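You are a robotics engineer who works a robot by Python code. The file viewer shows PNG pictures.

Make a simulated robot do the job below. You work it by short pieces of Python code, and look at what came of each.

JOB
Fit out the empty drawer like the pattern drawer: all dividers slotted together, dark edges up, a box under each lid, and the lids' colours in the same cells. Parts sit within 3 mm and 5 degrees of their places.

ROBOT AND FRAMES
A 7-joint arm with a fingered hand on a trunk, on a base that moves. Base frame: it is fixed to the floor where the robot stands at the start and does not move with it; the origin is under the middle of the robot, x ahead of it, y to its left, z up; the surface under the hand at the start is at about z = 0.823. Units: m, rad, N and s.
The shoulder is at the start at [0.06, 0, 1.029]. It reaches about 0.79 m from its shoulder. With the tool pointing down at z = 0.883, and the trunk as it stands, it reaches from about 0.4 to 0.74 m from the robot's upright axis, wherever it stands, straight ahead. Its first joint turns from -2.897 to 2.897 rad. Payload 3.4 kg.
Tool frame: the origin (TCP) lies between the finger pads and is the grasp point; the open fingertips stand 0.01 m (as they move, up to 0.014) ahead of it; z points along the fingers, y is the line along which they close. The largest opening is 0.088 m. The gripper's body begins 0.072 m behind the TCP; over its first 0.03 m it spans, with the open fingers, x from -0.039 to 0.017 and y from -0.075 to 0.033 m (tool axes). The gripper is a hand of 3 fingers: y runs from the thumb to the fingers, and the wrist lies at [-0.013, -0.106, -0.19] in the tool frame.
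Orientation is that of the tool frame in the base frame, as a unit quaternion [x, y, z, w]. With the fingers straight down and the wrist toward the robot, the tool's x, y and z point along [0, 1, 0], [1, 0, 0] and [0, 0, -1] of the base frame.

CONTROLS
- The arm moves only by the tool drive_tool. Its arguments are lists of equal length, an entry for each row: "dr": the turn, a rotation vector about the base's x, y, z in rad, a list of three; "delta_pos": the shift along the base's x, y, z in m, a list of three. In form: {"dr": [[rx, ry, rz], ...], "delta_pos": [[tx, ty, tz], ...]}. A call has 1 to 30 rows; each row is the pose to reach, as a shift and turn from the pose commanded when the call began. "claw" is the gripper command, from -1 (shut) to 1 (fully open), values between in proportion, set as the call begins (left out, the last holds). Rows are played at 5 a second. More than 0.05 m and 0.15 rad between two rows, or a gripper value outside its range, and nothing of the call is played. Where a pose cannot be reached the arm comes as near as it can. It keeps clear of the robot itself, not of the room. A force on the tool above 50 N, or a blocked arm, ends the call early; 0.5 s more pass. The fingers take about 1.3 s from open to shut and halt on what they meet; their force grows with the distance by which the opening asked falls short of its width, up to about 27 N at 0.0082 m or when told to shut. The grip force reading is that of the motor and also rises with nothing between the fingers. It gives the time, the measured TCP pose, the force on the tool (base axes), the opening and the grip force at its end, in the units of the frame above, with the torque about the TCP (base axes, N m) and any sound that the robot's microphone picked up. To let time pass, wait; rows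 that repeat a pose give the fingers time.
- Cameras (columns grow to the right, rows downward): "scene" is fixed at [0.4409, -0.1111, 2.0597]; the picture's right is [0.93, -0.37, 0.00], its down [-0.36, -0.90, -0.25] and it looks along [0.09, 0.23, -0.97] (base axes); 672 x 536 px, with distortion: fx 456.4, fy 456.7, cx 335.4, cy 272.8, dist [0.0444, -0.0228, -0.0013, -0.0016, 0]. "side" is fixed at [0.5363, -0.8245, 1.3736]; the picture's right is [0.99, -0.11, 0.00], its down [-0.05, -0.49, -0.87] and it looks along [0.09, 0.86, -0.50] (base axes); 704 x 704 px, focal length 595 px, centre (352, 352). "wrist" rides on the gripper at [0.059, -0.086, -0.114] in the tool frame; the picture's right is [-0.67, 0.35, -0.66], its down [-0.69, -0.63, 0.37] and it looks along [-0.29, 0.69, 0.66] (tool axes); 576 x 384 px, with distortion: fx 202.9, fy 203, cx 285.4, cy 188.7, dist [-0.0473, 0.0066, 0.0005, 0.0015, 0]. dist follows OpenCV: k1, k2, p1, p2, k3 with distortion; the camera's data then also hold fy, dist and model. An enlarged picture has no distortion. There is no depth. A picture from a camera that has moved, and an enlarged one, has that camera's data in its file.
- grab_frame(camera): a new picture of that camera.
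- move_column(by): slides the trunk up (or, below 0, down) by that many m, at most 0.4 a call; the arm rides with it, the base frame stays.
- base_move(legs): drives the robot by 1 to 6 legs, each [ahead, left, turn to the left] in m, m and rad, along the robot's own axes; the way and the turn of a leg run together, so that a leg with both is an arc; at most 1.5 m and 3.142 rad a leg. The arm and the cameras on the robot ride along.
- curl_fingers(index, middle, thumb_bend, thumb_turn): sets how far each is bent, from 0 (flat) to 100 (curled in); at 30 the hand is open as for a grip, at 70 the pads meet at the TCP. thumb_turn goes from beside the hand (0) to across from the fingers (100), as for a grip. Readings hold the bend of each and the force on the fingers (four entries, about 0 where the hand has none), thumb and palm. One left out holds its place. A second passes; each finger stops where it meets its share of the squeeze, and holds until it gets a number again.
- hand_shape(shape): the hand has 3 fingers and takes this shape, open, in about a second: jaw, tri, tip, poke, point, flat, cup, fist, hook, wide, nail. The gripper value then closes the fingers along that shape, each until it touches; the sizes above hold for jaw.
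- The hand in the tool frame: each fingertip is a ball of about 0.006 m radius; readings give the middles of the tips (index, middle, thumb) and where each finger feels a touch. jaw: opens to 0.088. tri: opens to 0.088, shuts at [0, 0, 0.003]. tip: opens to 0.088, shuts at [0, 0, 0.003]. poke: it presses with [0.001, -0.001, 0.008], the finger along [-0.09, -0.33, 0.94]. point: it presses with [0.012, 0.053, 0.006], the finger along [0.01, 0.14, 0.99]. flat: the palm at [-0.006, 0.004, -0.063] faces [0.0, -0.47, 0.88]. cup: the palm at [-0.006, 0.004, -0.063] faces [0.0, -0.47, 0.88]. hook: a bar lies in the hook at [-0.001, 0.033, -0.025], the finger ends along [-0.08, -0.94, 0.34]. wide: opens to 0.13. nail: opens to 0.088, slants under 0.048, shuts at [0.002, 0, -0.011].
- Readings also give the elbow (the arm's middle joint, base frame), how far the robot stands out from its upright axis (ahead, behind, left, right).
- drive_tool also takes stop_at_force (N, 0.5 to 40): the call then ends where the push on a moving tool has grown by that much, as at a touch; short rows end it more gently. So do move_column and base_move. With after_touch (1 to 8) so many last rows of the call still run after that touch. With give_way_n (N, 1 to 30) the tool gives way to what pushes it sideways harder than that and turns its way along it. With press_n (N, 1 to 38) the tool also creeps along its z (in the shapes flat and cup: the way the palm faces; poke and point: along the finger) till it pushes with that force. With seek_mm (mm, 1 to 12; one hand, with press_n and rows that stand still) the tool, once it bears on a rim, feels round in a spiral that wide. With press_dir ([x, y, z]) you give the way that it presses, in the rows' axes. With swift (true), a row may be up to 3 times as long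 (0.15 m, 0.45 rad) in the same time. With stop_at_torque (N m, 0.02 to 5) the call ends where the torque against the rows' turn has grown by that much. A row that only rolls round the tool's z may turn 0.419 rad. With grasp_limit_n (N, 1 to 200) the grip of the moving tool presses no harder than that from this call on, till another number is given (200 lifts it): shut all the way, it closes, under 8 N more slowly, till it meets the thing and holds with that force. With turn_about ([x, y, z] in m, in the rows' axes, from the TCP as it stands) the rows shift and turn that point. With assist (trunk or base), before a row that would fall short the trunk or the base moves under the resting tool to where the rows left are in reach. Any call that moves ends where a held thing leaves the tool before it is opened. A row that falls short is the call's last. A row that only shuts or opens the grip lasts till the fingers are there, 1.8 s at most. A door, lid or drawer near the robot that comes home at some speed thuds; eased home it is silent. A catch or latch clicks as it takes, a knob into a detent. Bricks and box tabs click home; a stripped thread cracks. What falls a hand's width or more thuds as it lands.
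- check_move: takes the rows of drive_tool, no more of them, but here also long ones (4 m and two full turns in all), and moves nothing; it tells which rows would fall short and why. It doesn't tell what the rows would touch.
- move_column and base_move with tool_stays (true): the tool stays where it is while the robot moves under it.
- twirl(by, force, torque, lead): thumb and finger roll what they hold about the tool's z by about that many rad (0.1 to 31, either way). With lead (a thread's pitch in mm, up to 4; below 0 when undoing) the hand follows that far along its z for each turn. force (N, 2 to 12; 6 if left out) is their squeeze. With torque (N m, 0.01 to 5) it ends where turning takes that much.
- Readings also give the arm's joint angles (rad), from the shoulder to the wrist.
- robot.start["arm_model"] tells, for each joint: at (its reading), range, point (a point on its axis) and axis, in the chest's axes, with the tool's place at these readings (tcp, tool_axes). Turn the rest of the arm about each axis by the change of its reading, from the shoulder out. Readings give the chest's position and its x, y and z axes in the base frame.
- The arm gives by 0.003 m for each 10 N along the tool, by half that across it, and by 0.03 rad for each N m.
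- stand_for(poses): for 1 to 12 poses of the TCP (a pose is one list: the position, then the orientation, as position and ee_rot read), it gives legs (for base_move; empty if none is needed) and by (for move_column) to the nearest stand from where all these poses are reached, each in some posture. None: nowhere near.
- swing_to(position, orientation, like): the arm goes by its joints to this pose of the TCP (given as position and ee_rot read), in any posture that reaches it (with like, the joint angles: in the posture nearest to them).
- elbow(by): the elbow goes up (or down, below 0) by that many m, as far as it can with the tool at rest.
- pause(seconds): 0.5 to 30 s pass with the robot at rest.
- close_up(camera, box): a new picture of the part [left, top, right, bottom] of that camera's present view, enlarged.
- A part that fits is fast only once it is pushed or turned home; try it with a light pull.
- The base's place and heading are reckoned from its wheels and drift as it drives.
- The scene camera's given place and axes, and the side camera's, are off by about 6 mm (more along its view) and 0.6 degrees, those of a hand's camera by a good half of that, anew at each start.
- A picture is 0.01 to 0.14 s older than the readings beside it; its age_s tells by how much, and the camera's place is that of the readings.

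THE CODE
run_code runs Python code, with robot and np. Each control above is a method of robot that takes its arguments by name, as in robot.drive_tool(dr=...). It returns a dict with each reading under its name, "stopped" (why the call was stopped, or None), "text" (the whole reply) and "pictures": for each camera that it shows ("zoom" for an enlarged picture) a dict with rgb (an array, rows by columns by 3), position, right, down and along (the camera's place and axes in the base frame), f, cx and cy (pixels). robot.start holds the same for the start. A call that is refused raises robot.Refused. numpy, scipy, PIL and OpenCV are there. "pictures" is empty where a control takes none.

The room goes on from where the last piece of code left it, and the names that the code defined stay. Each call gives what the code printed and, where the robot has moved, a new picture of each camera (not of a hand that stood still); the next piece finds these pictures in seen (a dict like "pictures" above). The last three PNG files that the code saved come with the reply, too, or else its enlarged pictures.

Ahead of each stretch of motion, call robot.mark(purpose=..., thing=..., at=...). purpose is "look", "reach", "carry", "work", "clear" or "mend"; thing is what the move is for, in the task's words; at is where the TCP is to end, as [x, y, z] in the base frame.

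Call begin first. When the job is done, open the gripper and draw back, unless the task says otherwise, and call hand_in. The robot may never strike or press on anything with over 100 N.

Request:
begin()

```text
The code runs in /workdir/runs/start0.
time_s: 0.0
position: [0.4901, -0.1325, 1.0934]
ee_rot: [0.707, 0.707, 0.0, 0.0]
contact_force: [-0.7, -0.6, 0.5]
wrist_torque: [0.01, -0.02, 0.0]
opening: 0.0875
grasp_force: 0.0
shape: jaw
bend: [30.0, 30.0, 30.0, 97.0]
finger forces: [0.0, 0.0, 0.0, 0.0, 0.0, 0.0]
fingertips: [[0.0053, 0.049, 0.0019], [-0.0082, 0.0492, 0.0034], [0.0002, -0.0503, 0.001]]
joint angles: [0.23, 0.033, -0.197, 1.662, 0.339, 0.873, -0.567]
elbow: [0.1007, -0.0152, 1.2908]
trunk travel left (down, up): [-0.502, 0.088]
robot x, y, heading: [0.0019, 0.0012, -0.001]
stands out: [0.553, 0.245, 0.237, 0.236]
chest position: [0.0002, 0.001, 1.0282]
chest axes: [[1.0, 0.0, 0.0004], [0.0, 1.0, -0.0003], [-0.0004, 0.0003, 1.0]]
at 0 s; pictures: scene, wrist, side
```

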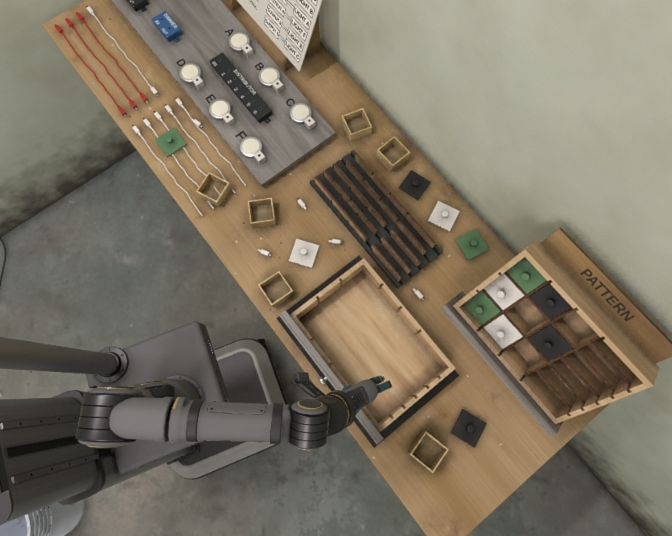

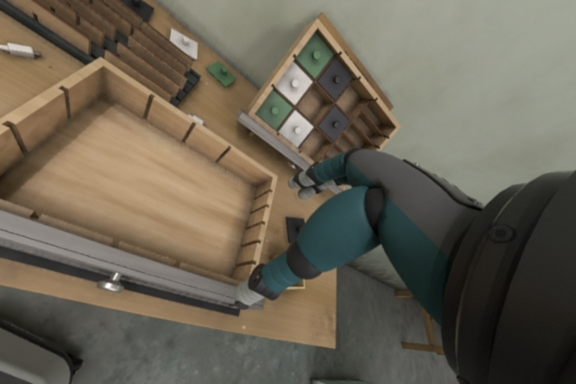

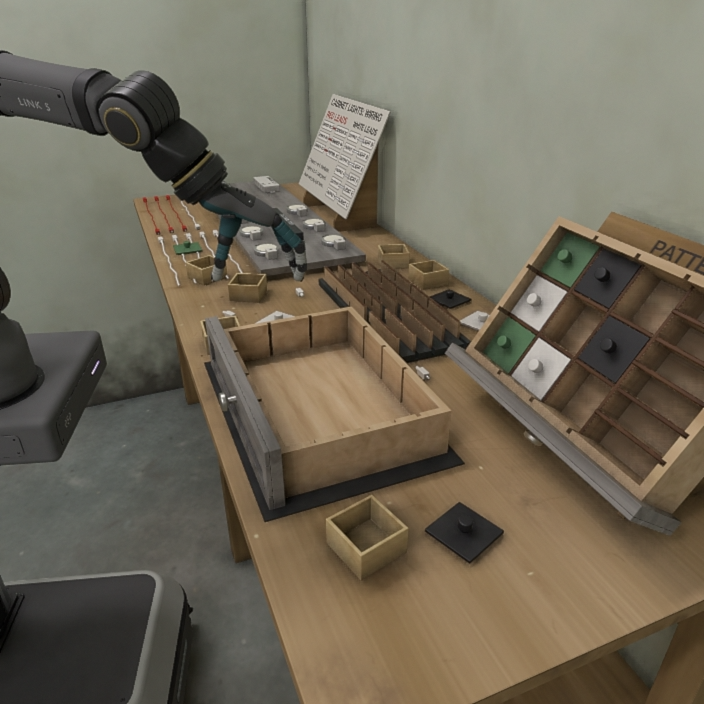

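```python
import numpy as np, cv2
from PIL import Image
print(robot.start.keys())
for k,v in robot.start.items():
    if k not in('pictures','text'): print(k,v)
for c,p in robot.start['pictures'].items():
    print(c,{k:v for k,v in p.items() if k!='rgb'})
r=robot.close_up(camera='scene',box=[440,220,672,440])
print(r['text'])
print({k:v for k,v in r['pictures']['zoom'].items() if k!='rgb'}, r['pictures']['zoom']['rgb'].shape)
Image.fromarray(r['pictures']['zoom']['rgb']).save('a.png')
r=robot.close_up(camera='scene',box=[300,140,460,300])
Image.fromarray(r['pictures']['zoom']['rgb']).save('b.png')
r=robot.close_up(camera='side',box=[430,200,704,540])
Image.fromarray(r['pictures']['zoom']['rgb']).save('c.png')
```

```text
dict_keys(['stopped', 'text', 'time_s', 'position', 'ee_rot', 'contact_force', 'wrist_torque', 'opening', 'grasp_force', 'shape', 'bend', 'finger forces', 'fingertips', 'joint angles', 'elbow', 'trunk travel left (down, up)', 'robot x, y, heading', 'stands out', 'chest position', 'chest axes', 'pictures', 'arm_model'])
stopped None
time_s 0.0
position [0.4901, -0.1325, 1.0934]
ee_rot [0.707, 0.707, 0.0, 0.0]
contact_force [-0.7, -0.6, 0.5]
wrist_torque [0.01, -0.02, 0.0]
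opening 0.0875
grasp_force 0.0
shape jaw
bend [30.0, 30.0, 30.0, 97.0]
finger forces [0.0, 0.0, 0.0, 0.0, 0.0, 0.0]
fingertips [[0.0053, 0.049, 0.0019], [-0.0082, 0.0492, 0.0034], [0.0002, -0.0503, 0.001]]
joint angles [0.23, 0.033, -0.197, 1.662, 0.339, 0.873, -0.567]
elbow [0.1007, -0.0152, 1.2908]
trunk travel left (down, up) [-0.502, 0.088]
robot x, y, heading [0.0019, 0.0012, -0.001]
stands out [0.553, 0.245, 0.237, 0.236]
chest position [0.0002, 0.001, 1.0282]
chest axes [[1.0, 0.0, 0.0004], [0.0, 1.0, -0.0003], [-0.0004, 0.0003, 1.0]]
arm_model {'at': [0.22969, 0.03368, -0.19757, 1.6619, 0.33824, 0.87336, -0.56688], 'range': [[-2.86234, 2.86234], [-1.46608, 2.05949], [-2.56563, 2.56563], [0.03491, 2.56563], [-2.86234, 2.86234], [-2.00713, 2.00713], [-3.00197, 3.00197]], 'point': [[0.0604, -0.0003, -0.1532], [0.0604, -0.0004, 0.0003], [0.063, -0.001, 0.0784], [0.1002, -0.0166, 0.2594], [0.1939, -0.0591, 0.281], [0.3846, -0.1461, 0.2548], [0.4267, -0.1461, 0.1989]], 'axis': [[-0.0004, 0.0003, -1.0], [0.2276, 0.9737, 0.0002], [0.0331, -0.008, 0.9994], [0.4142, 0.9102, -0.0064], [0.9028, -0.4117, -0.1243], [0.4291, 0.8434, 0.3232], [0.6015, 0.0002, -0.7989]], 'slides': [False, False, False, False, False, False, False], 'tcp': [0.4904, -0.1333, 0.065], 'tool_axes': [[0.0001, 1.0, 0.0003], [1.0, -0.0001, -0.0004], [-0.0004, 0.0003, -1.0]]}
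scene {'position': array([ 0.4409, -0.1111,  2.0597]), 'right': array([ 0.9272, -0.3746,  0.    ]), 'down': array([-0.3625, -0.8972, -0.2524]), 'along': array([ 0.0945,  0.234 , -0.9676]), 'f': 456.4, 'cx': 335.4, 'cy': 272.8, 'fy': 456.7, 'dist': array([ 0.0444, -0.0228, -0.0013, -0.0016,  0.    ]), 'model': 'radial', 'age_s': 0.075}
wrist {'position': array([ 0.4044, -0.0729,  1.208 ]), 'right': array([ 0.347 , -0.6698,  0.6564]), 'down': array([-0.6291, -0.6853, -0.3668]), 'along': array([ 0.6955, -0.2856, -0.6593]), 'f': 202.9, 'cx': 285.4, 'cy': 188.7, 'fy': 203.0, 'dist': array([-0.0473,  0.0066,  0.0005,  0.0015,  0.    ]), 'model': 'radial', 'age_s': 0.035}
side {'position': array([ 0.5363, -0.8245,  1.3736]), 'right': array([ 0.9945, -0.1051,  0.    ]), 'down': array([-0.052 , -0.4924, -0.8688]), 'along': array([ 0.0913,  0.864 , -0.4951]), 'f': 594.7, 'cx': 352.0, 'cy': 352.0, 'age_s': 0.11}
2.46 times; it has an f, cx and cy of its own
{'position': array([ 0.4409, -0.1111,  2.0597]), 'right': array([ 0.9272, -0.3746,  0.    ]), 'down': array([-0.3625, -0.8972, -0.2524]), 'along': array([ 0.0945,  0.234 , -0.9676]), 'f': 1121.2, 'cx': -154.9, 'cy': 129.0, 'age_s': 0.075} (538, 672, 3)
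at 0 s; pictures: a.png, b.png, c.png
```

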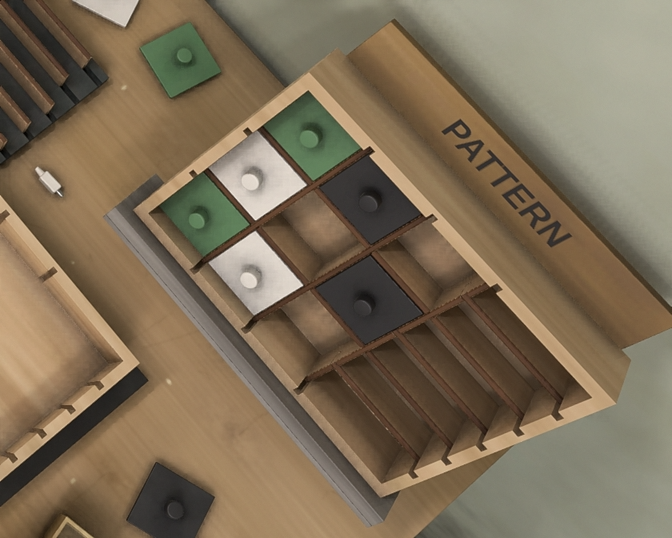

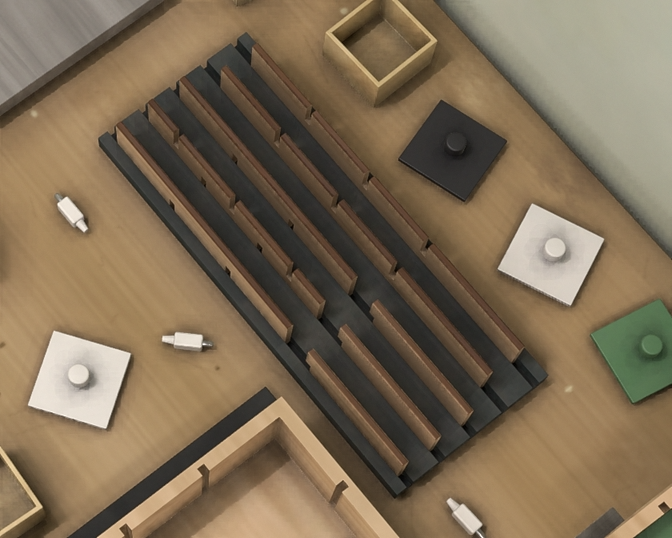

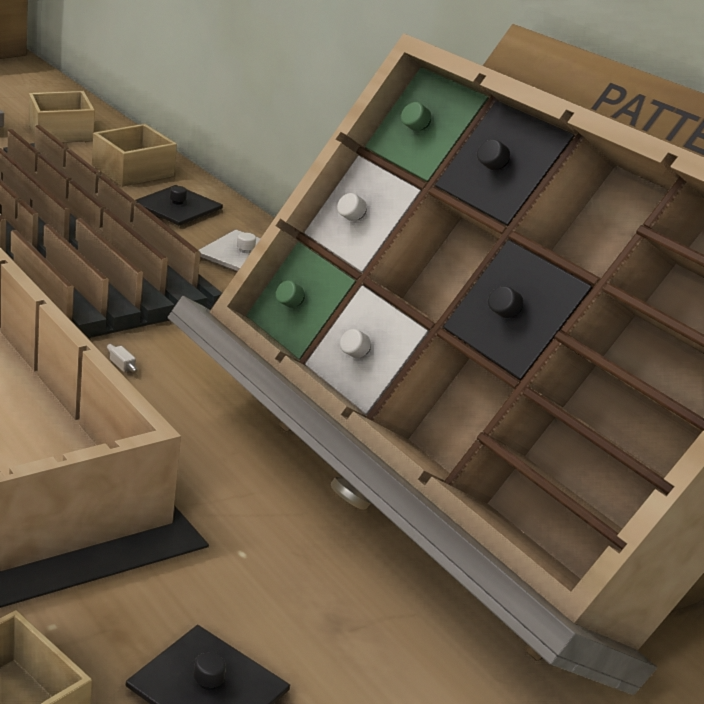

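```python
def zoom(cam,box,name=None):
    r=robot.close_up(camera=cam,box=box)
    p=r['pictures']['zoom']
    if name: Image.fromarray(p['rgb']).save(name)
    return p
Z={}
Z['sp1']=zoom('scene',[520,320,650,424],'a.png')
Z['sr1']=zoom('scene',[300,145,412,235],'b.png')
Z['sr2']=zoom('scene',[345,205,457,295],'c.png')
```

```text
at 0 s; pictures: a.png, b.png, c.png
```

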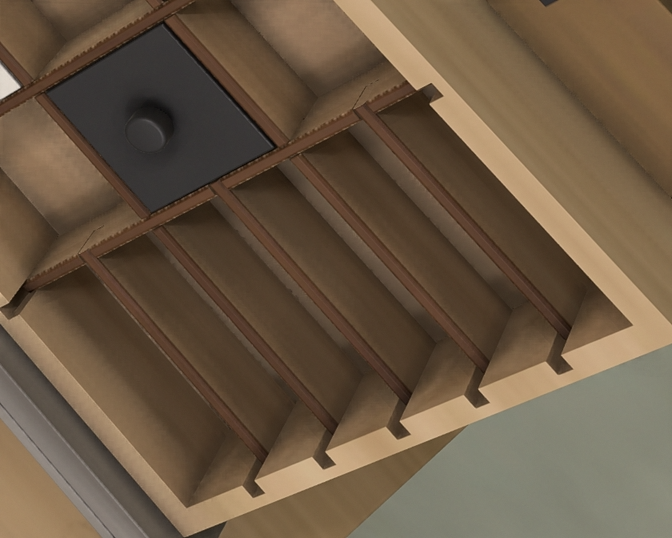

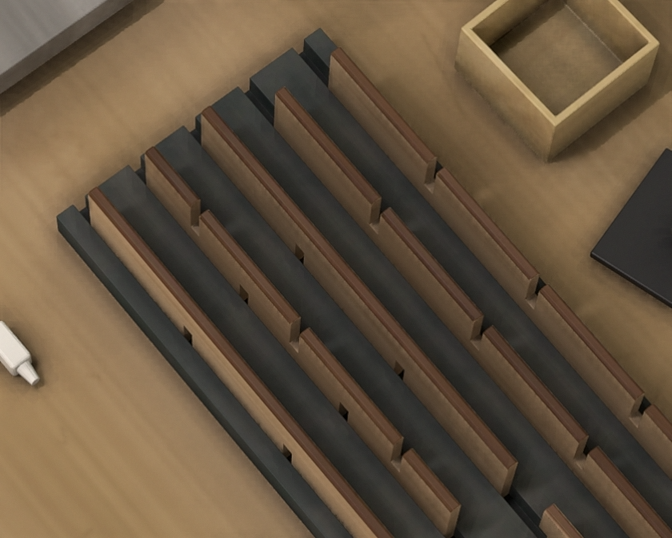

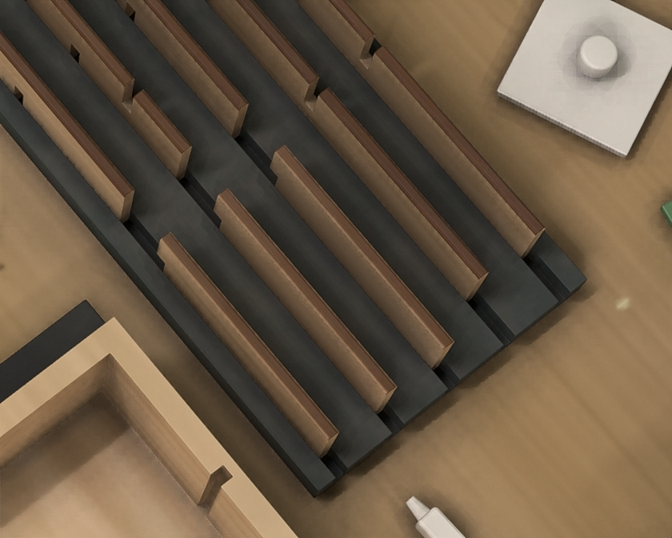

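```python
Z['dr1']=zoom('side',[310,235,460,385],'a.png')
Z['dd1']=zoom('side',[195,270,475,550],'b.png')
Z['sd1']=zoom('scene',[262,250,502,450],'c.png')
```

```text
at 0 s; pictures: a.png, b.png, c.png
```

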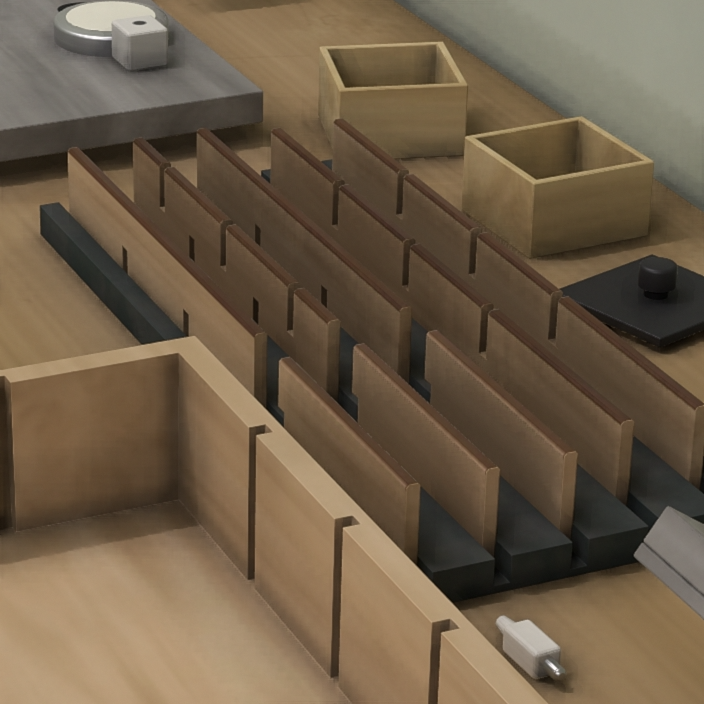

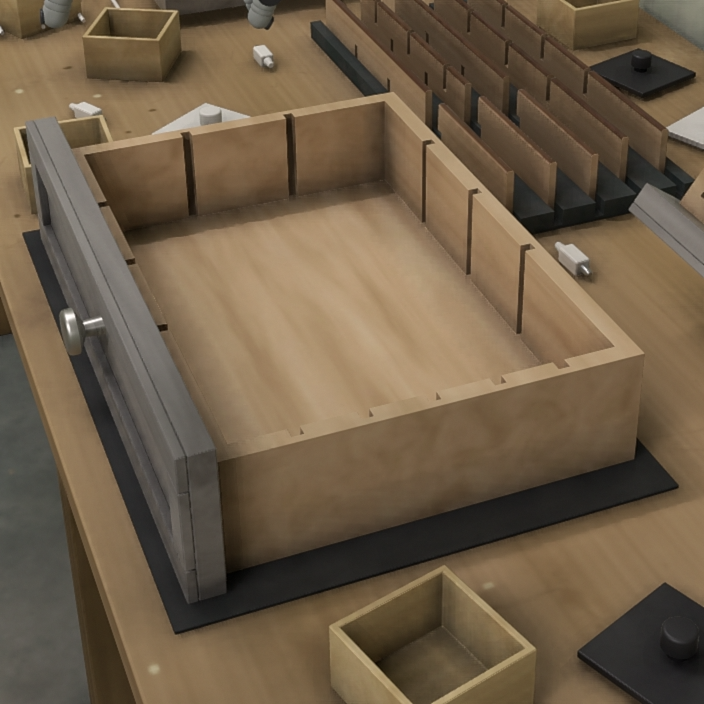

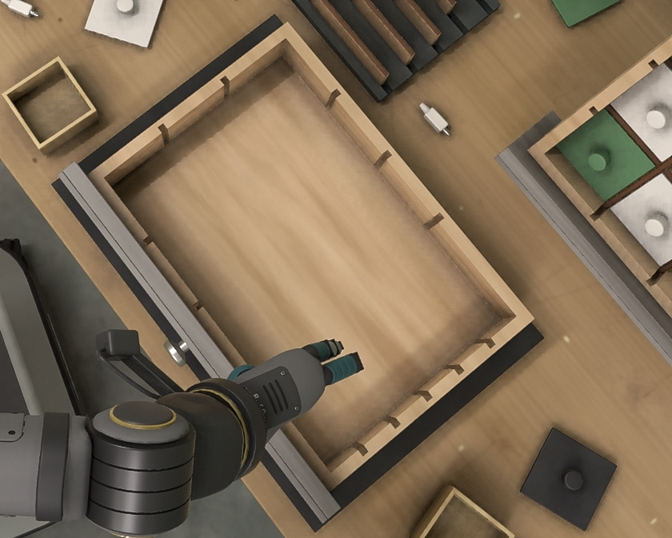

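```python
from scipy.spatial.transform import Rotation as Rot
from scipy.optimize import least_squares
def camR(p):
    M=np.array([p['right'],p['down'],p['along']],float)
    U,S,Vt=np.linalg.svd(M); return U@Vt
def ray(p,uv):
    uv=np.array(uv,float)
    if 'dist' in p and p['dist'] is not None:
        K=np.array([[p['f'],0,p['cx']],[0,p.get('fy',p['f']),p['cy']],[0,0,1]])
        n=cv2.undistortPointsIter(uv.reshape(1,1,2),K,np.array(p['dist'],float),None,None,(3,100,1e-9)).ravel()
    else:
        n=np.array([(uv[0]-p['cx'])/p['f'],(uv[1]-p['cy'])/p.get('fy',p['f'])])
    d=camR(p).T@np.array([n[0],n[1],1.0]); return np.array(p['position'],float),d/np.linalg.norm(d)
def onz(p,uv,z):
    o,d=ray(p,uv); return o+d*(z-o[2])/d[2]
def proj(p,X):
    X=np.atleast_2d(np.array(X,float)); c=(X-np.array(p['position']))@camR(p).T
    x=c[:,0]/c[:,2]; y=c[:,1]/c[:,2]
    if 'dist' in p and p['dist'] is not None:
        k1,k2,p1,p2,k3=p['dist']; r2=x*x+y*y; s=1+k1*r2+k2*r2**2+k3*r2**3
        x,y=x*s+2*p1*x*y+p2*(r2+2*x*x), y*s+p1*(r2+2*y*y)+2*p2*x*y
    return np.stack([p['f']*x+p['cx'],p.get('fy',p['f'])*y+p['cy']],1)
def tri(obs):
    A=np.zeros((3,3));b=np.zeros(3);R=[]
    for p,uv in obs:
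        o,d=ray(p,uv);M=np.eye(3)-np.outer(d,d);A+=M;b+=M@o;R.append((M,o))
    X=np.linalg.solve(A,b);return X,[round(float(np.linalg.norm(M@(X-o)))*1000,2) for M,o in R]
np.set_printoptions(precision=4,suppress=True,linewidth=160)
S0=robot.start['pictures']['scene'];D0=robot.start['pictures']['side'];W0=robot.start['pictures']['wrist']
print('drawer corners')
print(tri([(Z['sd1'],(288,22)),(Z['dd1'],(393,93))]))
print(tri([(Z['sd1'],(534,320)),(Z['dd1'],(643,353))]))
print(tri([(Z['sd1'],(543,337)),(Z['dd1'],(678,487))]))
print(tri([(Z['sd1'],(319,531)),(Z['dd1'],(176,633))]))
for n,uv,z in [('box',(356,123),.85),('box',(393,152),.85),('box',(213,188),.85),('box',(262,211),.85),('box',(276,289),.85),('box',(429,452),.85),('blk',(414,184),.83),('wht',(444,215),.83),('grn',(472,244),.83),('wht',(304,252),.83),('grn',(171,141),.83),('blk',(468,427),.83),('tab',(45,25),.823),('tab',(428,534),.823),('rack',(312,181),.835),('rack',(353,151),.835),('rack',(442,251),.835),('rack',(396,287),.835),('pat',(445,305),.87),('pat',(556,434),.87)]:
    print(n,onz(S0,uv,z))
Z['s1']=zoom('scene',[140,110,300,240],'a.png')
Z['s2']=zoom('scene',[330,100,500,270],'b.png')
Z['d1']=zoom('side',[160,220,320,380],'c.png')
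```

```text
drawer corners
(array([0.6406, 0.179 , 0.8955]), [0.47, 0.47])
(array([ 0.7404, -0.1711,  0.8982]), [1.68, 1.68])
(array([ 0.7614, -0.1932,  0.8204]), [1.68, 1.68])
(array([ 0.485 , -0.275 ,  0.8209]), [0.0, 0.0])
box [0.7887 0.5854 0.85  ]
box [0.8526 0.4569 0.85  ]
box [0.3284 0.5447 0.85  ]
box [0.4341 0.4267 0.85  ]
box [0.3928 0.1997 0.85  ]
box [ 0.6024 -0.3296  0.85  ]
blk [0.8747 0.3487 0.83  ]
wht [0.9145 0.2282 0.83  ]
grn [0.95   0.1195 0.83  ]
wht [0.5017 0.2755 0.83  ]
grn [0.2592 0.7451 0.83  ]
blk [ 0.7223 -0.3163  0.83  ]
tab [0.0119 1.2856 0.823 ]
tab [ 0.5254 -0.5002  0.823 ]
rack [0.6009 0.4671 0.835 ]
rack [0.749  0.5116 0.835 ]
rack [0.8613 0.1315 0.835 ]
rack [0.7    0.0852 0.835 ]
pat [ 0.7926 -0.0134  0.87  ]
pat [ 0.9049 -0.4032  0.87  ]
at 0 s; pictures: a.png, b.png, c.png
```

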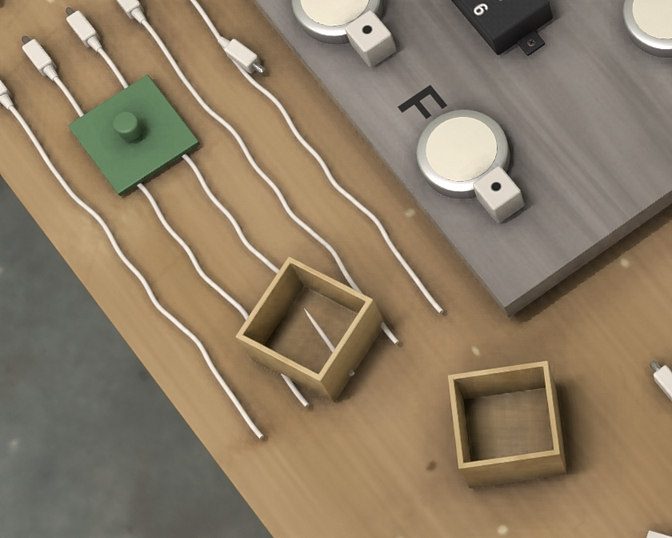

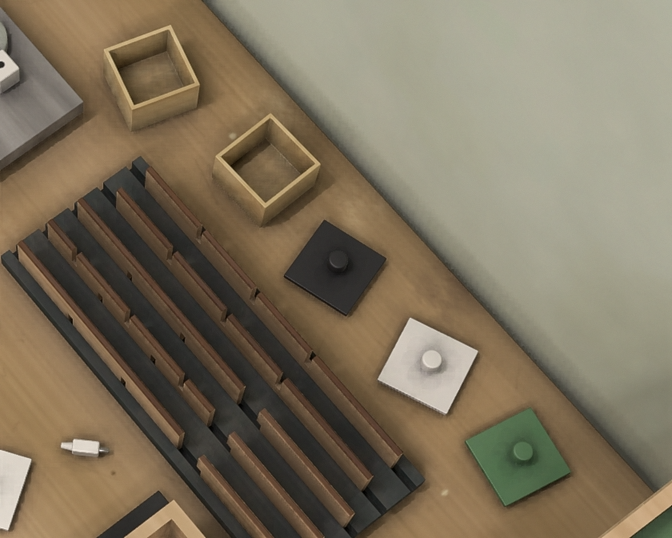

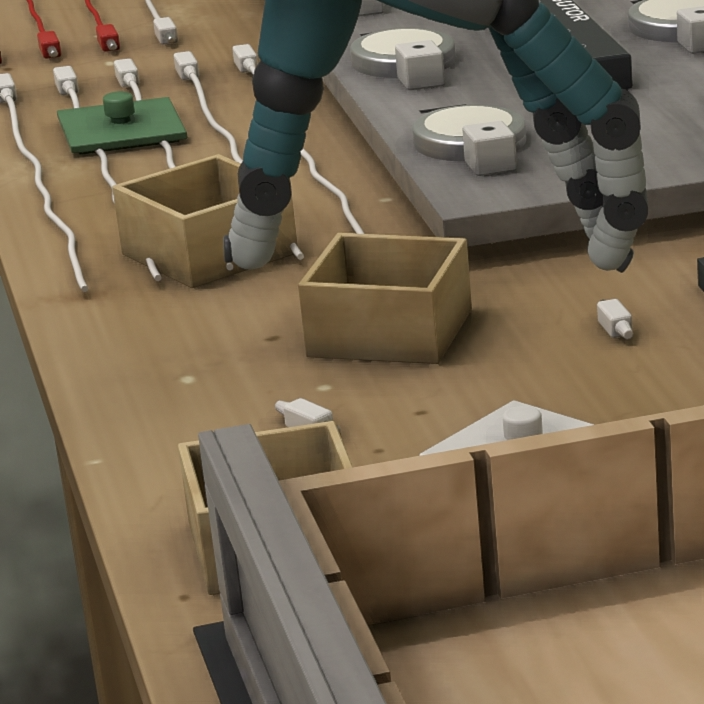

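```python
import time
SIZE={'scene':(672,536),'side':(704,704),'wrist':(576,384)}
def mosaic(cam,box,mag=6):
    W,H=SIZE[cam]; tw,th=W/mag,H/mag
    l,t,r,b=box
    nx=max(1,int(np.ceil((r-l-tw)/(tw*0.88)))+1); ny=max(1,int(np.ceil((b-t-th)/(th*0.88)))+1)
    xs=np.linspace(l,r-tw,nx) if nx>1 else [(l+r-tw)/2]; ys=np.linspace(t,b-th,ny) if ny>1 else [(t+b-th)/2]
    T=[]
    for y in ys:
        for x in xs:
            x=min(max(x,0),W-tw);y=min(max(y,0),H-th)
            T.append(robot.close_up(camera=cam,box=[int(round(x)),int(round(y)),int(round(x))+int(tw),int(round(y))+int(th)])['pictures']['zoom'])
    if len(T)==1: return T[0]
    f=np.mean([p['f'] for p in T])
    x0=min(-p['cx']/p['f'] for p in T);x1=max((p['rgb'].shape[1]-p['cx'])/p['f'] for p in T)
    y0=min(-p['cy']/p['f'] for p in T);y1=max((p['rgb'].shape[0]-p['cy'])/p['f'] for p in T)
    w,h=int((x1-x0)*f),int((y1-y0)*f);cx,cy=-x0*f,-y0*f
    acc=np.zeros((h,w,3),np.float32);wt=np.zeros((h,w),np.float32)
    for p in T:
        s=f/p['f'];M=np.array([[s,0,cx-s*p['cx']],[0,s,cy-s*p['cy']]])
        hh,ww=p['rgb'].shape[:2]
        m=np.minimum(np.minimum(np.arange(ww),np.arange(ww)[::-1])[None],np.minimum(np.arange(hh),np.arange(hh)[::-1])[:,None]).astype(np.float32);m=np.clip(m-1,0,30)
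        mm=cv2.warpAffine(m,M,(w,h));acc+=cv2.warpAffine(p['rgb'].astype(np.float32),M,(w,h),flags=cv2.INTER_CUBIC)*mm[...,None];wt+=mm
    out=dict(T[0]);out.update(rgb=np.clip(acc/np.maximum(wt,1e-6)[...,None],0,255).astype(np.uint8),f=f,cx=cx,cy=cy)
    return out
t=time.time()
MS=mosaic('scene',[150,100,500,490]);print(time.time()-t,MS['rgb'].shape,MS['f'],MS['cx'],MS['cy'])
MD=mosaic('side',[165,200,520,590]);print(time.time()-t,MD['rgb'].shape,MD['f'],MD['cx'],MD['cy'])
def crop(p,c,w=300,h=None,s=3,name=None,grid=True,gain=1.0):
    h=h or w
    x0,y0=int(c[0]-w/2),int(c[1]-h/2)
    im=np.array(Image.fromarray(p['rgb']).crop((x0,y0,x0+w,y0+h)).resize((int(w*s),int(h*s)),Image.BICUBIC))
    if gain!=1: im=np.clip(im.astype(float)*gain,0,255).astype(np.uint8)
    if name: Image.fromarray(im).save(name)
    return im,(x0,y0)
Image.fromarray(MS['rgb']).resize((MS['rgb'].shape[1]//2,MS['rgb'].shape[0]//2),Image.LANCZOS).save('a.png')
Image.fromarray(MD['rgb']).resize((MD['rgb'].shape[1]//2,MD['rgb'].shape[0]//2),Image.LANCZOS).save('b.png')
```

```text
26.97591209411621 (2343, 2098, 3) 2752.41 1109.6290866654604 1038.2310656663146
46.46480584144592 (2346, 2136, 3) 3578.4 1125.2 914.6
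at 0 s; pictures: a.png, b.png
```

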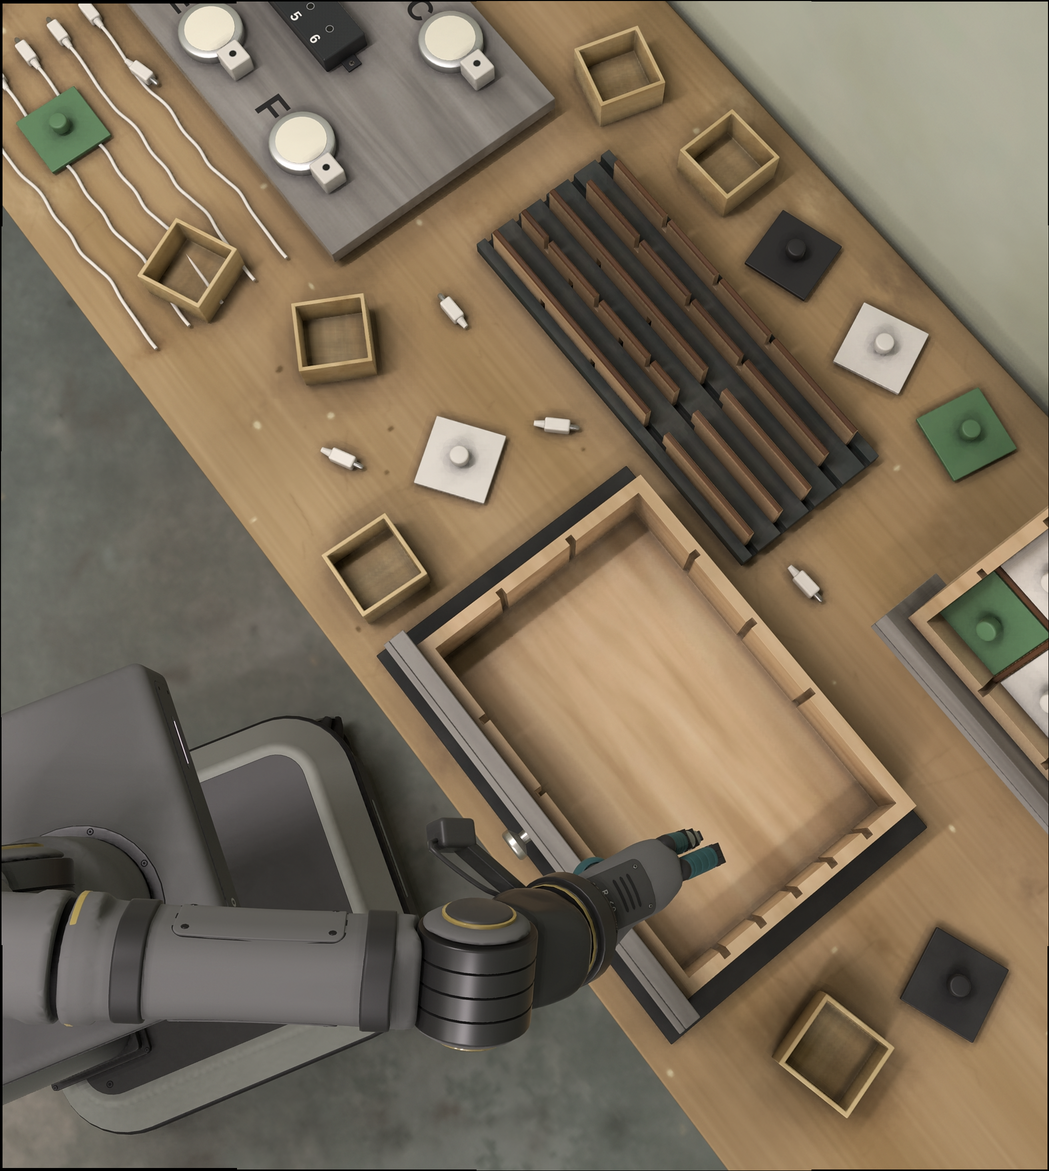

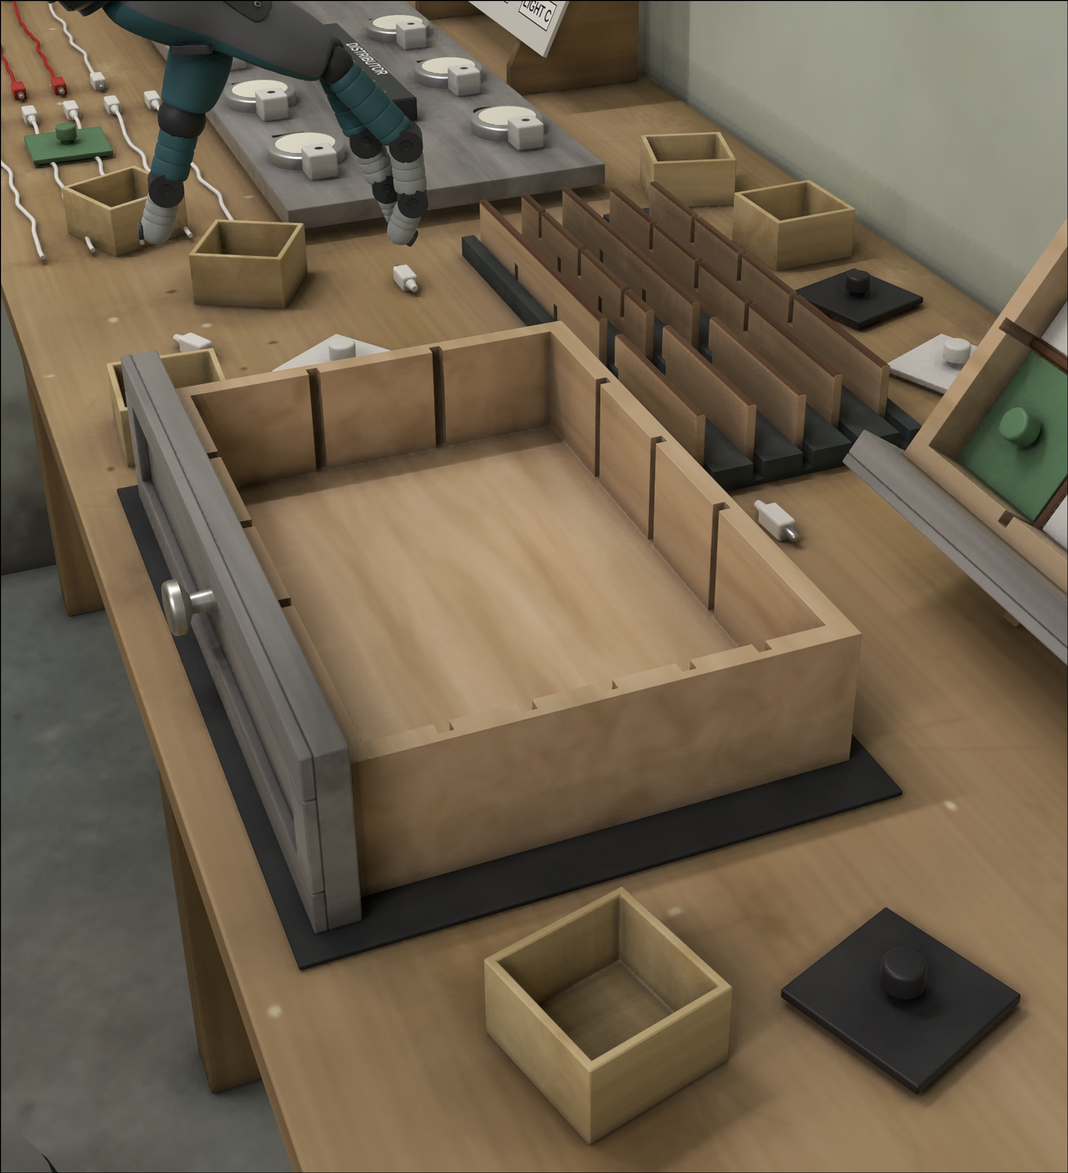

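```python
MW=mosaic('wrist',[0,0,400,350],mag=4);print(MW['rgb'].shape,MW['f'])
crop(MD,(1380,680),w=960,h=700,s=1.3,name='a.png',gain=1.4)
crop(MS,(1350,720),w=840,h=860,s=1.4,name='b.png',gain=1.4)
Image.fromarray(MW['rgb']).resize((int(MW['rgb'].shape[1]*.7),int(MW['rgb'].shape[0]*.7)),Image.LANCZOS).save('c.png')
```

```text
(1417, 1610, 3) 745.535
at 0 s; pictures: a.png, b.png, c.png
```

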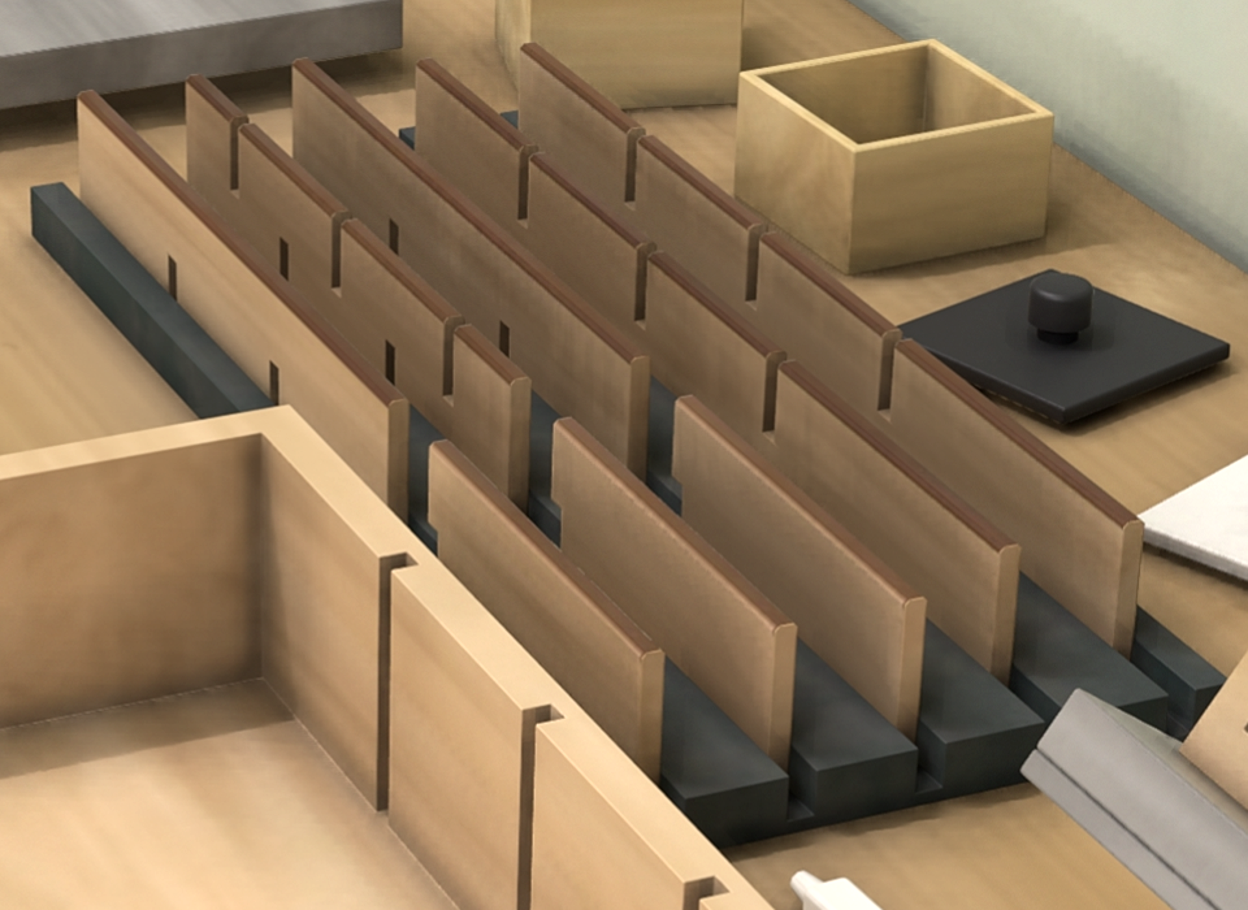

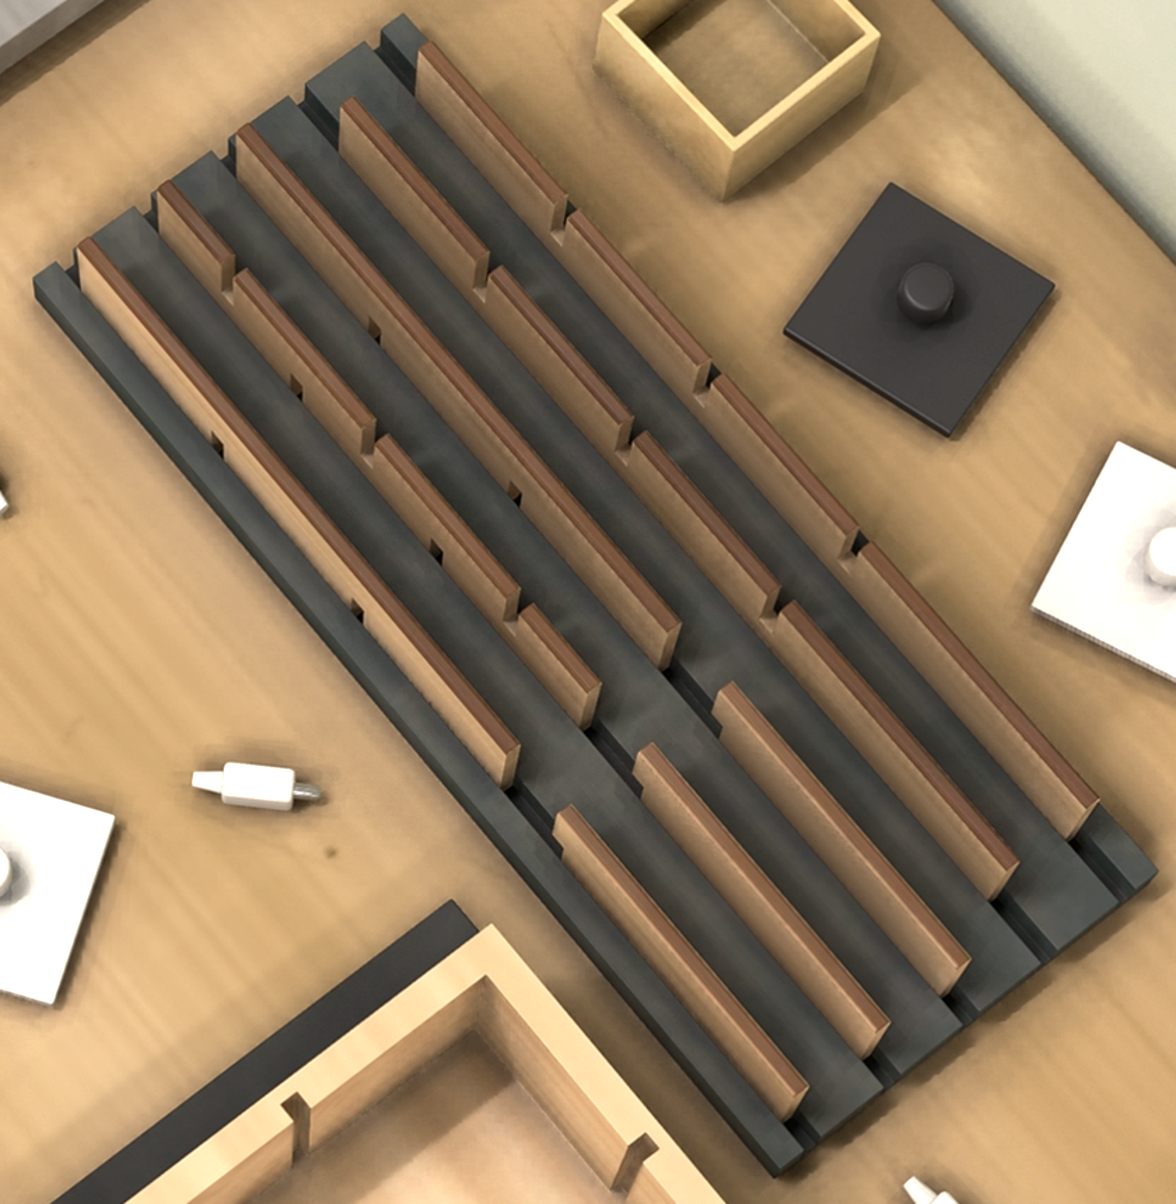

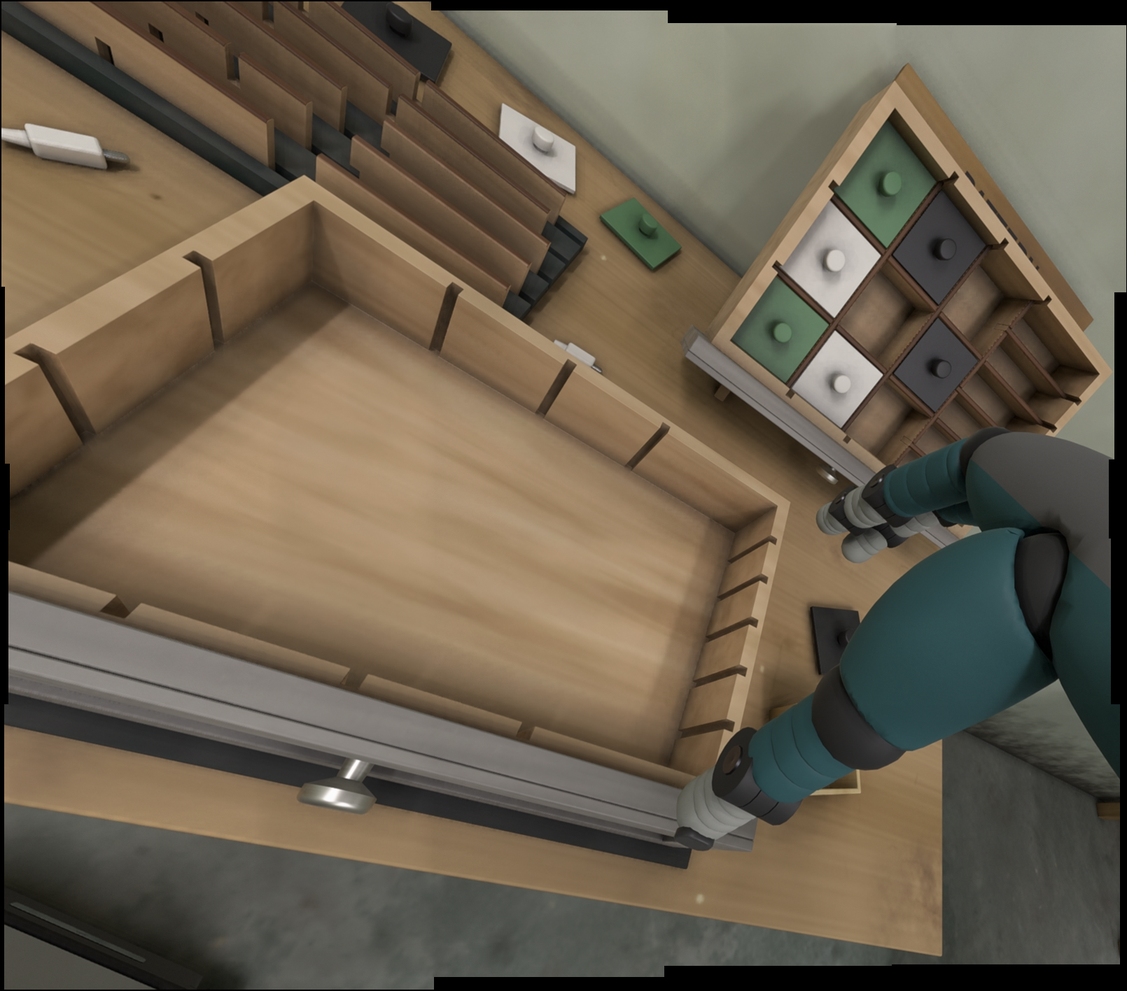

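```python
def adj(p,c):
    # c: shift(3), rotvec(3) in base axes about the camera's centre
    q=dict(p);R=Rot.from_rotvec(c[3:]).as_matrix();M=camR(p)@R.T
    q['position']=np.array(p['position'])+c[:3];q['right'],q['down'],q['along']=M;return q
pts={ # name: (MS half px, MD half px, MW 0.7 px)
'oBL':((641,474),(557,321),(304,175)),
'iBL':((637,492),(548,333),(314,202)),
'oBR':((916,805),(861,634),(790,502)),
'iBR':((896,803),(826,625),(776,506)),
'iFL':((433,649),(191,396),None),
'matFR':((673,1043),(301,968),(688,868)),
'matBR':((927,826),(902,793),None),
'matFL':((377,655),(117,489),None),
'lidk':((1008,971),(1021,996),None),
'board':((553,99),(604,163),None),
'boardF':((337,253),(289,211),None),
'boxR':((893,1047),(731,985),None),
'boxN':((847,1116),(592,1069),(861,793)),
'boxFar':((638,28),(724,132),None),
}
for k,(a,b,c) in pts.items():
    obs=[(MS,np.array(a)*2),(MD,np.array(b)*2)]
    X,e=tri(obs)
    s=''
    if c: s=str(tri(obs+[(MW,np.array(c)/.7)]))
    print(k,X,e,s)
```

```text
oBL [0.6397 0.18   0.896 ] [0.73, 0.73] (array([0.6401, 0.1784, 0.8967]), [1.4, 1.32, 1.87])
iBL [0.6315 0.1665 0.8943] [0.49, 0.49] (array([0.632 , 0.1644, 0.8951]), [2.23, 0.33, 2.48])
oBR [ 0.7419 -0.1691  0.8962] [1.45, 1.45] (array([ 0.741 , -0.1717,  0.899 ]), [3.23, 1.44, 2.47])
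iBR [ 0.7272 -0.1614  0.8969] [1.56, 1.56] (array([ 0.7263, -0.1635,  0.8985]), [2.65, 1.74, 2.23])
iFL [0.4175 0.1036 0.895 ] [2.16, 2.16] 
matFR [ 0.484  -0.2738  0.8196] [0.93, 0.93] (array([ 0.4834, -0.277 ,  0.8244]), [3.65, 2.12, 3.46])
matBR [ 0.7622 -0.1928  0.8203] [1.17, 1.17] 
matFL [0.3652 0.1311 0.8201] [0.58, 0.58] 
lidk [ 0.7726 -0.3273  0.8272] [2.16, 2.16] 
board [0.7189 0.5803 0.8486] [0.58, 0.58] 
boardF [0.4628 0.5047 0.8471] [1.68, 1.68] 
boxR [ 0.65   -0.3393  0.8591] [2.32, 2.32] 
boxN [ 0.5927 -0.373   0.8579] [2.09, 2.09] (array([ 0.5913, -0.3757,  0.8629]), [3.99, 3.18, 3.56])
boxFar [0.8255 0.6164 0.8587] [1.49, 1.49]
at 0 s; pictures: none, as the robot has not moved
```

```python
from scipy.ndimage import map_coordinates, gaussian_filter
def prep(p):
    if 'g' not in p:
        p['g']=gaussian_filter(np.sqrt(p['rgb'].astype(np.float32)+4)*16,(0.8,0.8,0))
    return p['g']
def edge_pts(p,a,b,w=6,step=12,margin=4,minmag=1.0,pol=0):
    g=prep(p);a=np.array(a);b=np.array(b);L=np.linalg.norm(b-a)
    if L<2*margin+3: margin=L*0.25
    t=(b-a)/L;n=np.array([-t[1],t[0]]);N=max(1,int((L-2*margin)/step));hl=(L-2*margin)/N/2
    out=[];ss=np.arange(-w-1,w+1.01,0.25)
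    for i in range(N):
        c=a+t*(margin+hl*(2*i+1))
        P=c[None,None]+np.linspace(-hl,hl,7)[:,None,None]*t+ss[None,:,None]*n
        if P[...,0].min()<2 or P[...,1].min()<2 or P[...,0].max()>g.shape[1]-3 or P[...,1].max()>g.shape[0]-3: continue
        pr=np.stack([map_coordinates(g[...,k],[P[...,1],P[...,0]],order=1).mean(0) for k in range(3)],1)
        d=(pr[8:]-pr[:-8])/2;m=np.linalg.norm(d,axis=1);s2=ss[4:-4]
        if pol: m=m*(np.sign(d.sum(1))==pol)
        j=np.argmax(m*(1-0.3*(s2/w)**2))
        while 0<j<len(m)-1 and max(m[j-1],m[j+1])>m[j]: j+=1 if m[j+1]>m[j-1] else -1
        if j<2 or j>len(m)-3 or m[j]<minmag: continue
        k=np.polyfit(s2[j-2:j+3],m[j-2:j+3],2)
        if k[0]>=0: continue
        out.append(c+n*np.clip(-k[1]/2/k[0],s2[j-2],s2[j+2]))
    return np.array(out).reshape(-1,2)
def Rz(a): return np.array([[np.cos(a),-np.sin(a),0],[np.sin(a),np.cos(a),0],[0,0,1]])
def linres(q,A,B,P):
    a,b=proj(q,[A,B]);t=(b-a)/np.linalg.norm(b-a);return (P-a)@np.array([-t[1],t[0]])
def overlay(q,segs,c=None,w=None,h=None,s=1,name='a.png',gain=1.2,pts=None):
    H,W=q['rgb'].shape[:2]
    if c is None: c=(W/2,H/2);w=W;h=H
    im,(x0,y0)=crop(q,c,w,h,s,gain=gain);im=np.ascontiguousarray(im)
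    for A,B in segs:
        if min((np.array(A)-q['position'])@q['along'],(np.array(B)-q['position'])@q['along'])<0.01: continue
        a,b=((proj(q,[A,B])-[x0,y0]+.5)*s-.5)
        cv2.line(im,tuple(np.round(a*16).astype(int).tolist()),tuple(np.round(b*16).astype(int).tolist()),(0,255,255),1,cv2.LINE_AA,4)
    if pts is not None:
        for P in pts:
            a=(np.array(P)-[x0,y0]+.5)*s-.5;cv2.circle(im,tuple(np.round(a*16).astype(int).tolist()),24,(255,0,0),-1,cv2.LINE_AA,4)
    if name: Image.fromarray(im).save(name)
    return im
# point bundle first
names=list(pts)
def resb(x):
    cs=[adj(MS,x[0:6]),adj(MD,x[6:12]),adj(MW,x[12:18])];r=[]
    for i,k in enumerate(names):
        X=x[18+3*i:21+3*i]
        for q,uv,sc in zip(cs,pts[k],(2,2,1/.7)):
            if uv: r+=list((proj(q,X)[0]-np.array(uv)*sc)/1.5)
    for j,(sp,sr) in enumerate([(.004,.006),(.004,.006),(.002,.0035)]):
        r+=list(x[6*j:6*j+3]/sp)+list(x[6*j+3:6*j+6]/sr)
    zt=[x[18+3*names.index(k)+2] for k in('oBL','iBL','oBR','iBR','iFL')];r+=list((zt-np.mean(zt))/.0002)
    zt=[x[18+3*names.index(k)+2] for k in('matFR','matBR','matFL')];r+=list((zt-np.mean(zt))/.0002)
    return np.array(r)
x0=np.r_[np.zeros(18),np.concatenate([tri([(MS,np.array(pts[k][0])*2),(MD,np.array(pts[k][1])*2)])[0] for k in names])]
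sol=least_squares(resb,x0,loss='soft_l1');x=sol.x;print(x[:18].reshape(3,6),np.abs(sol.fun).max())
for i,k in enumerate(names): print(k,x[18+3*i:21+3*i])
CAL={'MS':x[0:6],'MD':x[6:12],'MW':x[12:18]};IM={'MS':MS,'MD':MD,'MW':MW}
PB={k:x[18+3*i:21+3*i] for i,k in enumerate(names)}
d=PB['iBL']-PB['iBR'];yaw=np.arctan2(-d[0],d[1]);print(np.degrees(yaw),np.linalg.norm(d),np.linalg.norm(PB['iBL']-PB['iFL']))
c0=(PB['iFL']+PB['iBR'])/2;print(c0)
qs=adj(MS,CAL['MS'])
for n,uv in [('gL1',(500,591)),('gL2',(569,537)),('gB1',(697,553)),('gB2',(753,621)),('gB3',(813,692)),('gR5',(870,834)),('gR4',(834,863)),('gR3',(799,893)),('gR2',(763,923)),('gR1',(727,953))]:
    print(n,Rz(-yaw)@(onz(qs,np.array(uv)*2,c0[2])-c0))
```

```text
[[ 0.0005 -0.0008  0.0002 -0.0034 -0.0003  0.0011]
 [-0.0036 -0.0002 -0.0003  0.0027 -0.0009 -0.0017]
 [ 0.0006  0.0002  0.      0.0011 -0.0014  0.002 ]] 3.93370244938554
oBL [0.6382 0.1743 0.9014]
iBL [0.6298 0.1591 0.9013]
oBR [ 0.7399 -0.1729  0.9014]
iBR [ 0.7255 -0.1647  0.9014]
iFL [0.4186 0.0967 0.9014]
matFR [ 0.4834 -0.2783  0.8267]
matBR [ 0.7596 -0.197   0.8267]
matFL [0.3657 0.1246 0.8268]
lidk [ 0.7704 -0.3307  0.8333]
board [0.7167 0.57   0.8564]
boardF [0.4618 0.4961 0.8541]
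boxR [ 0.6488 -0.343   0.8653]
boxN [ 0.5916 -0.3767  0.8646]
boxFar [0.8228 0.605  0.867 ]
16.466714631017272 0.3376652083076448 0.22019836871819698
[ 0.572  -0.034   0.9014]
gL1 [-0.037   0.1743  0.    ]
gL2 [0.0391 0.1749 0.    ]
gB1 [0.1169 0.0951 0.    ]
gB2 [0.1162 0.0197 0.    ]
gB3 [ 0.1165 -0.0578  0.    ]
gR5 [ 0.0764 -0.1749  0.    ]
gR4 [ 0.038  -0.1739  0.    ]
gR3 [ 0.0001 -0.174   0.    ]
gR2 [-0.0381 -0.1737  0.    ]
gR1 [-0.0759 -0.1733  0.    ]
at 0 s; pictures: none, as the robot has not moved
```

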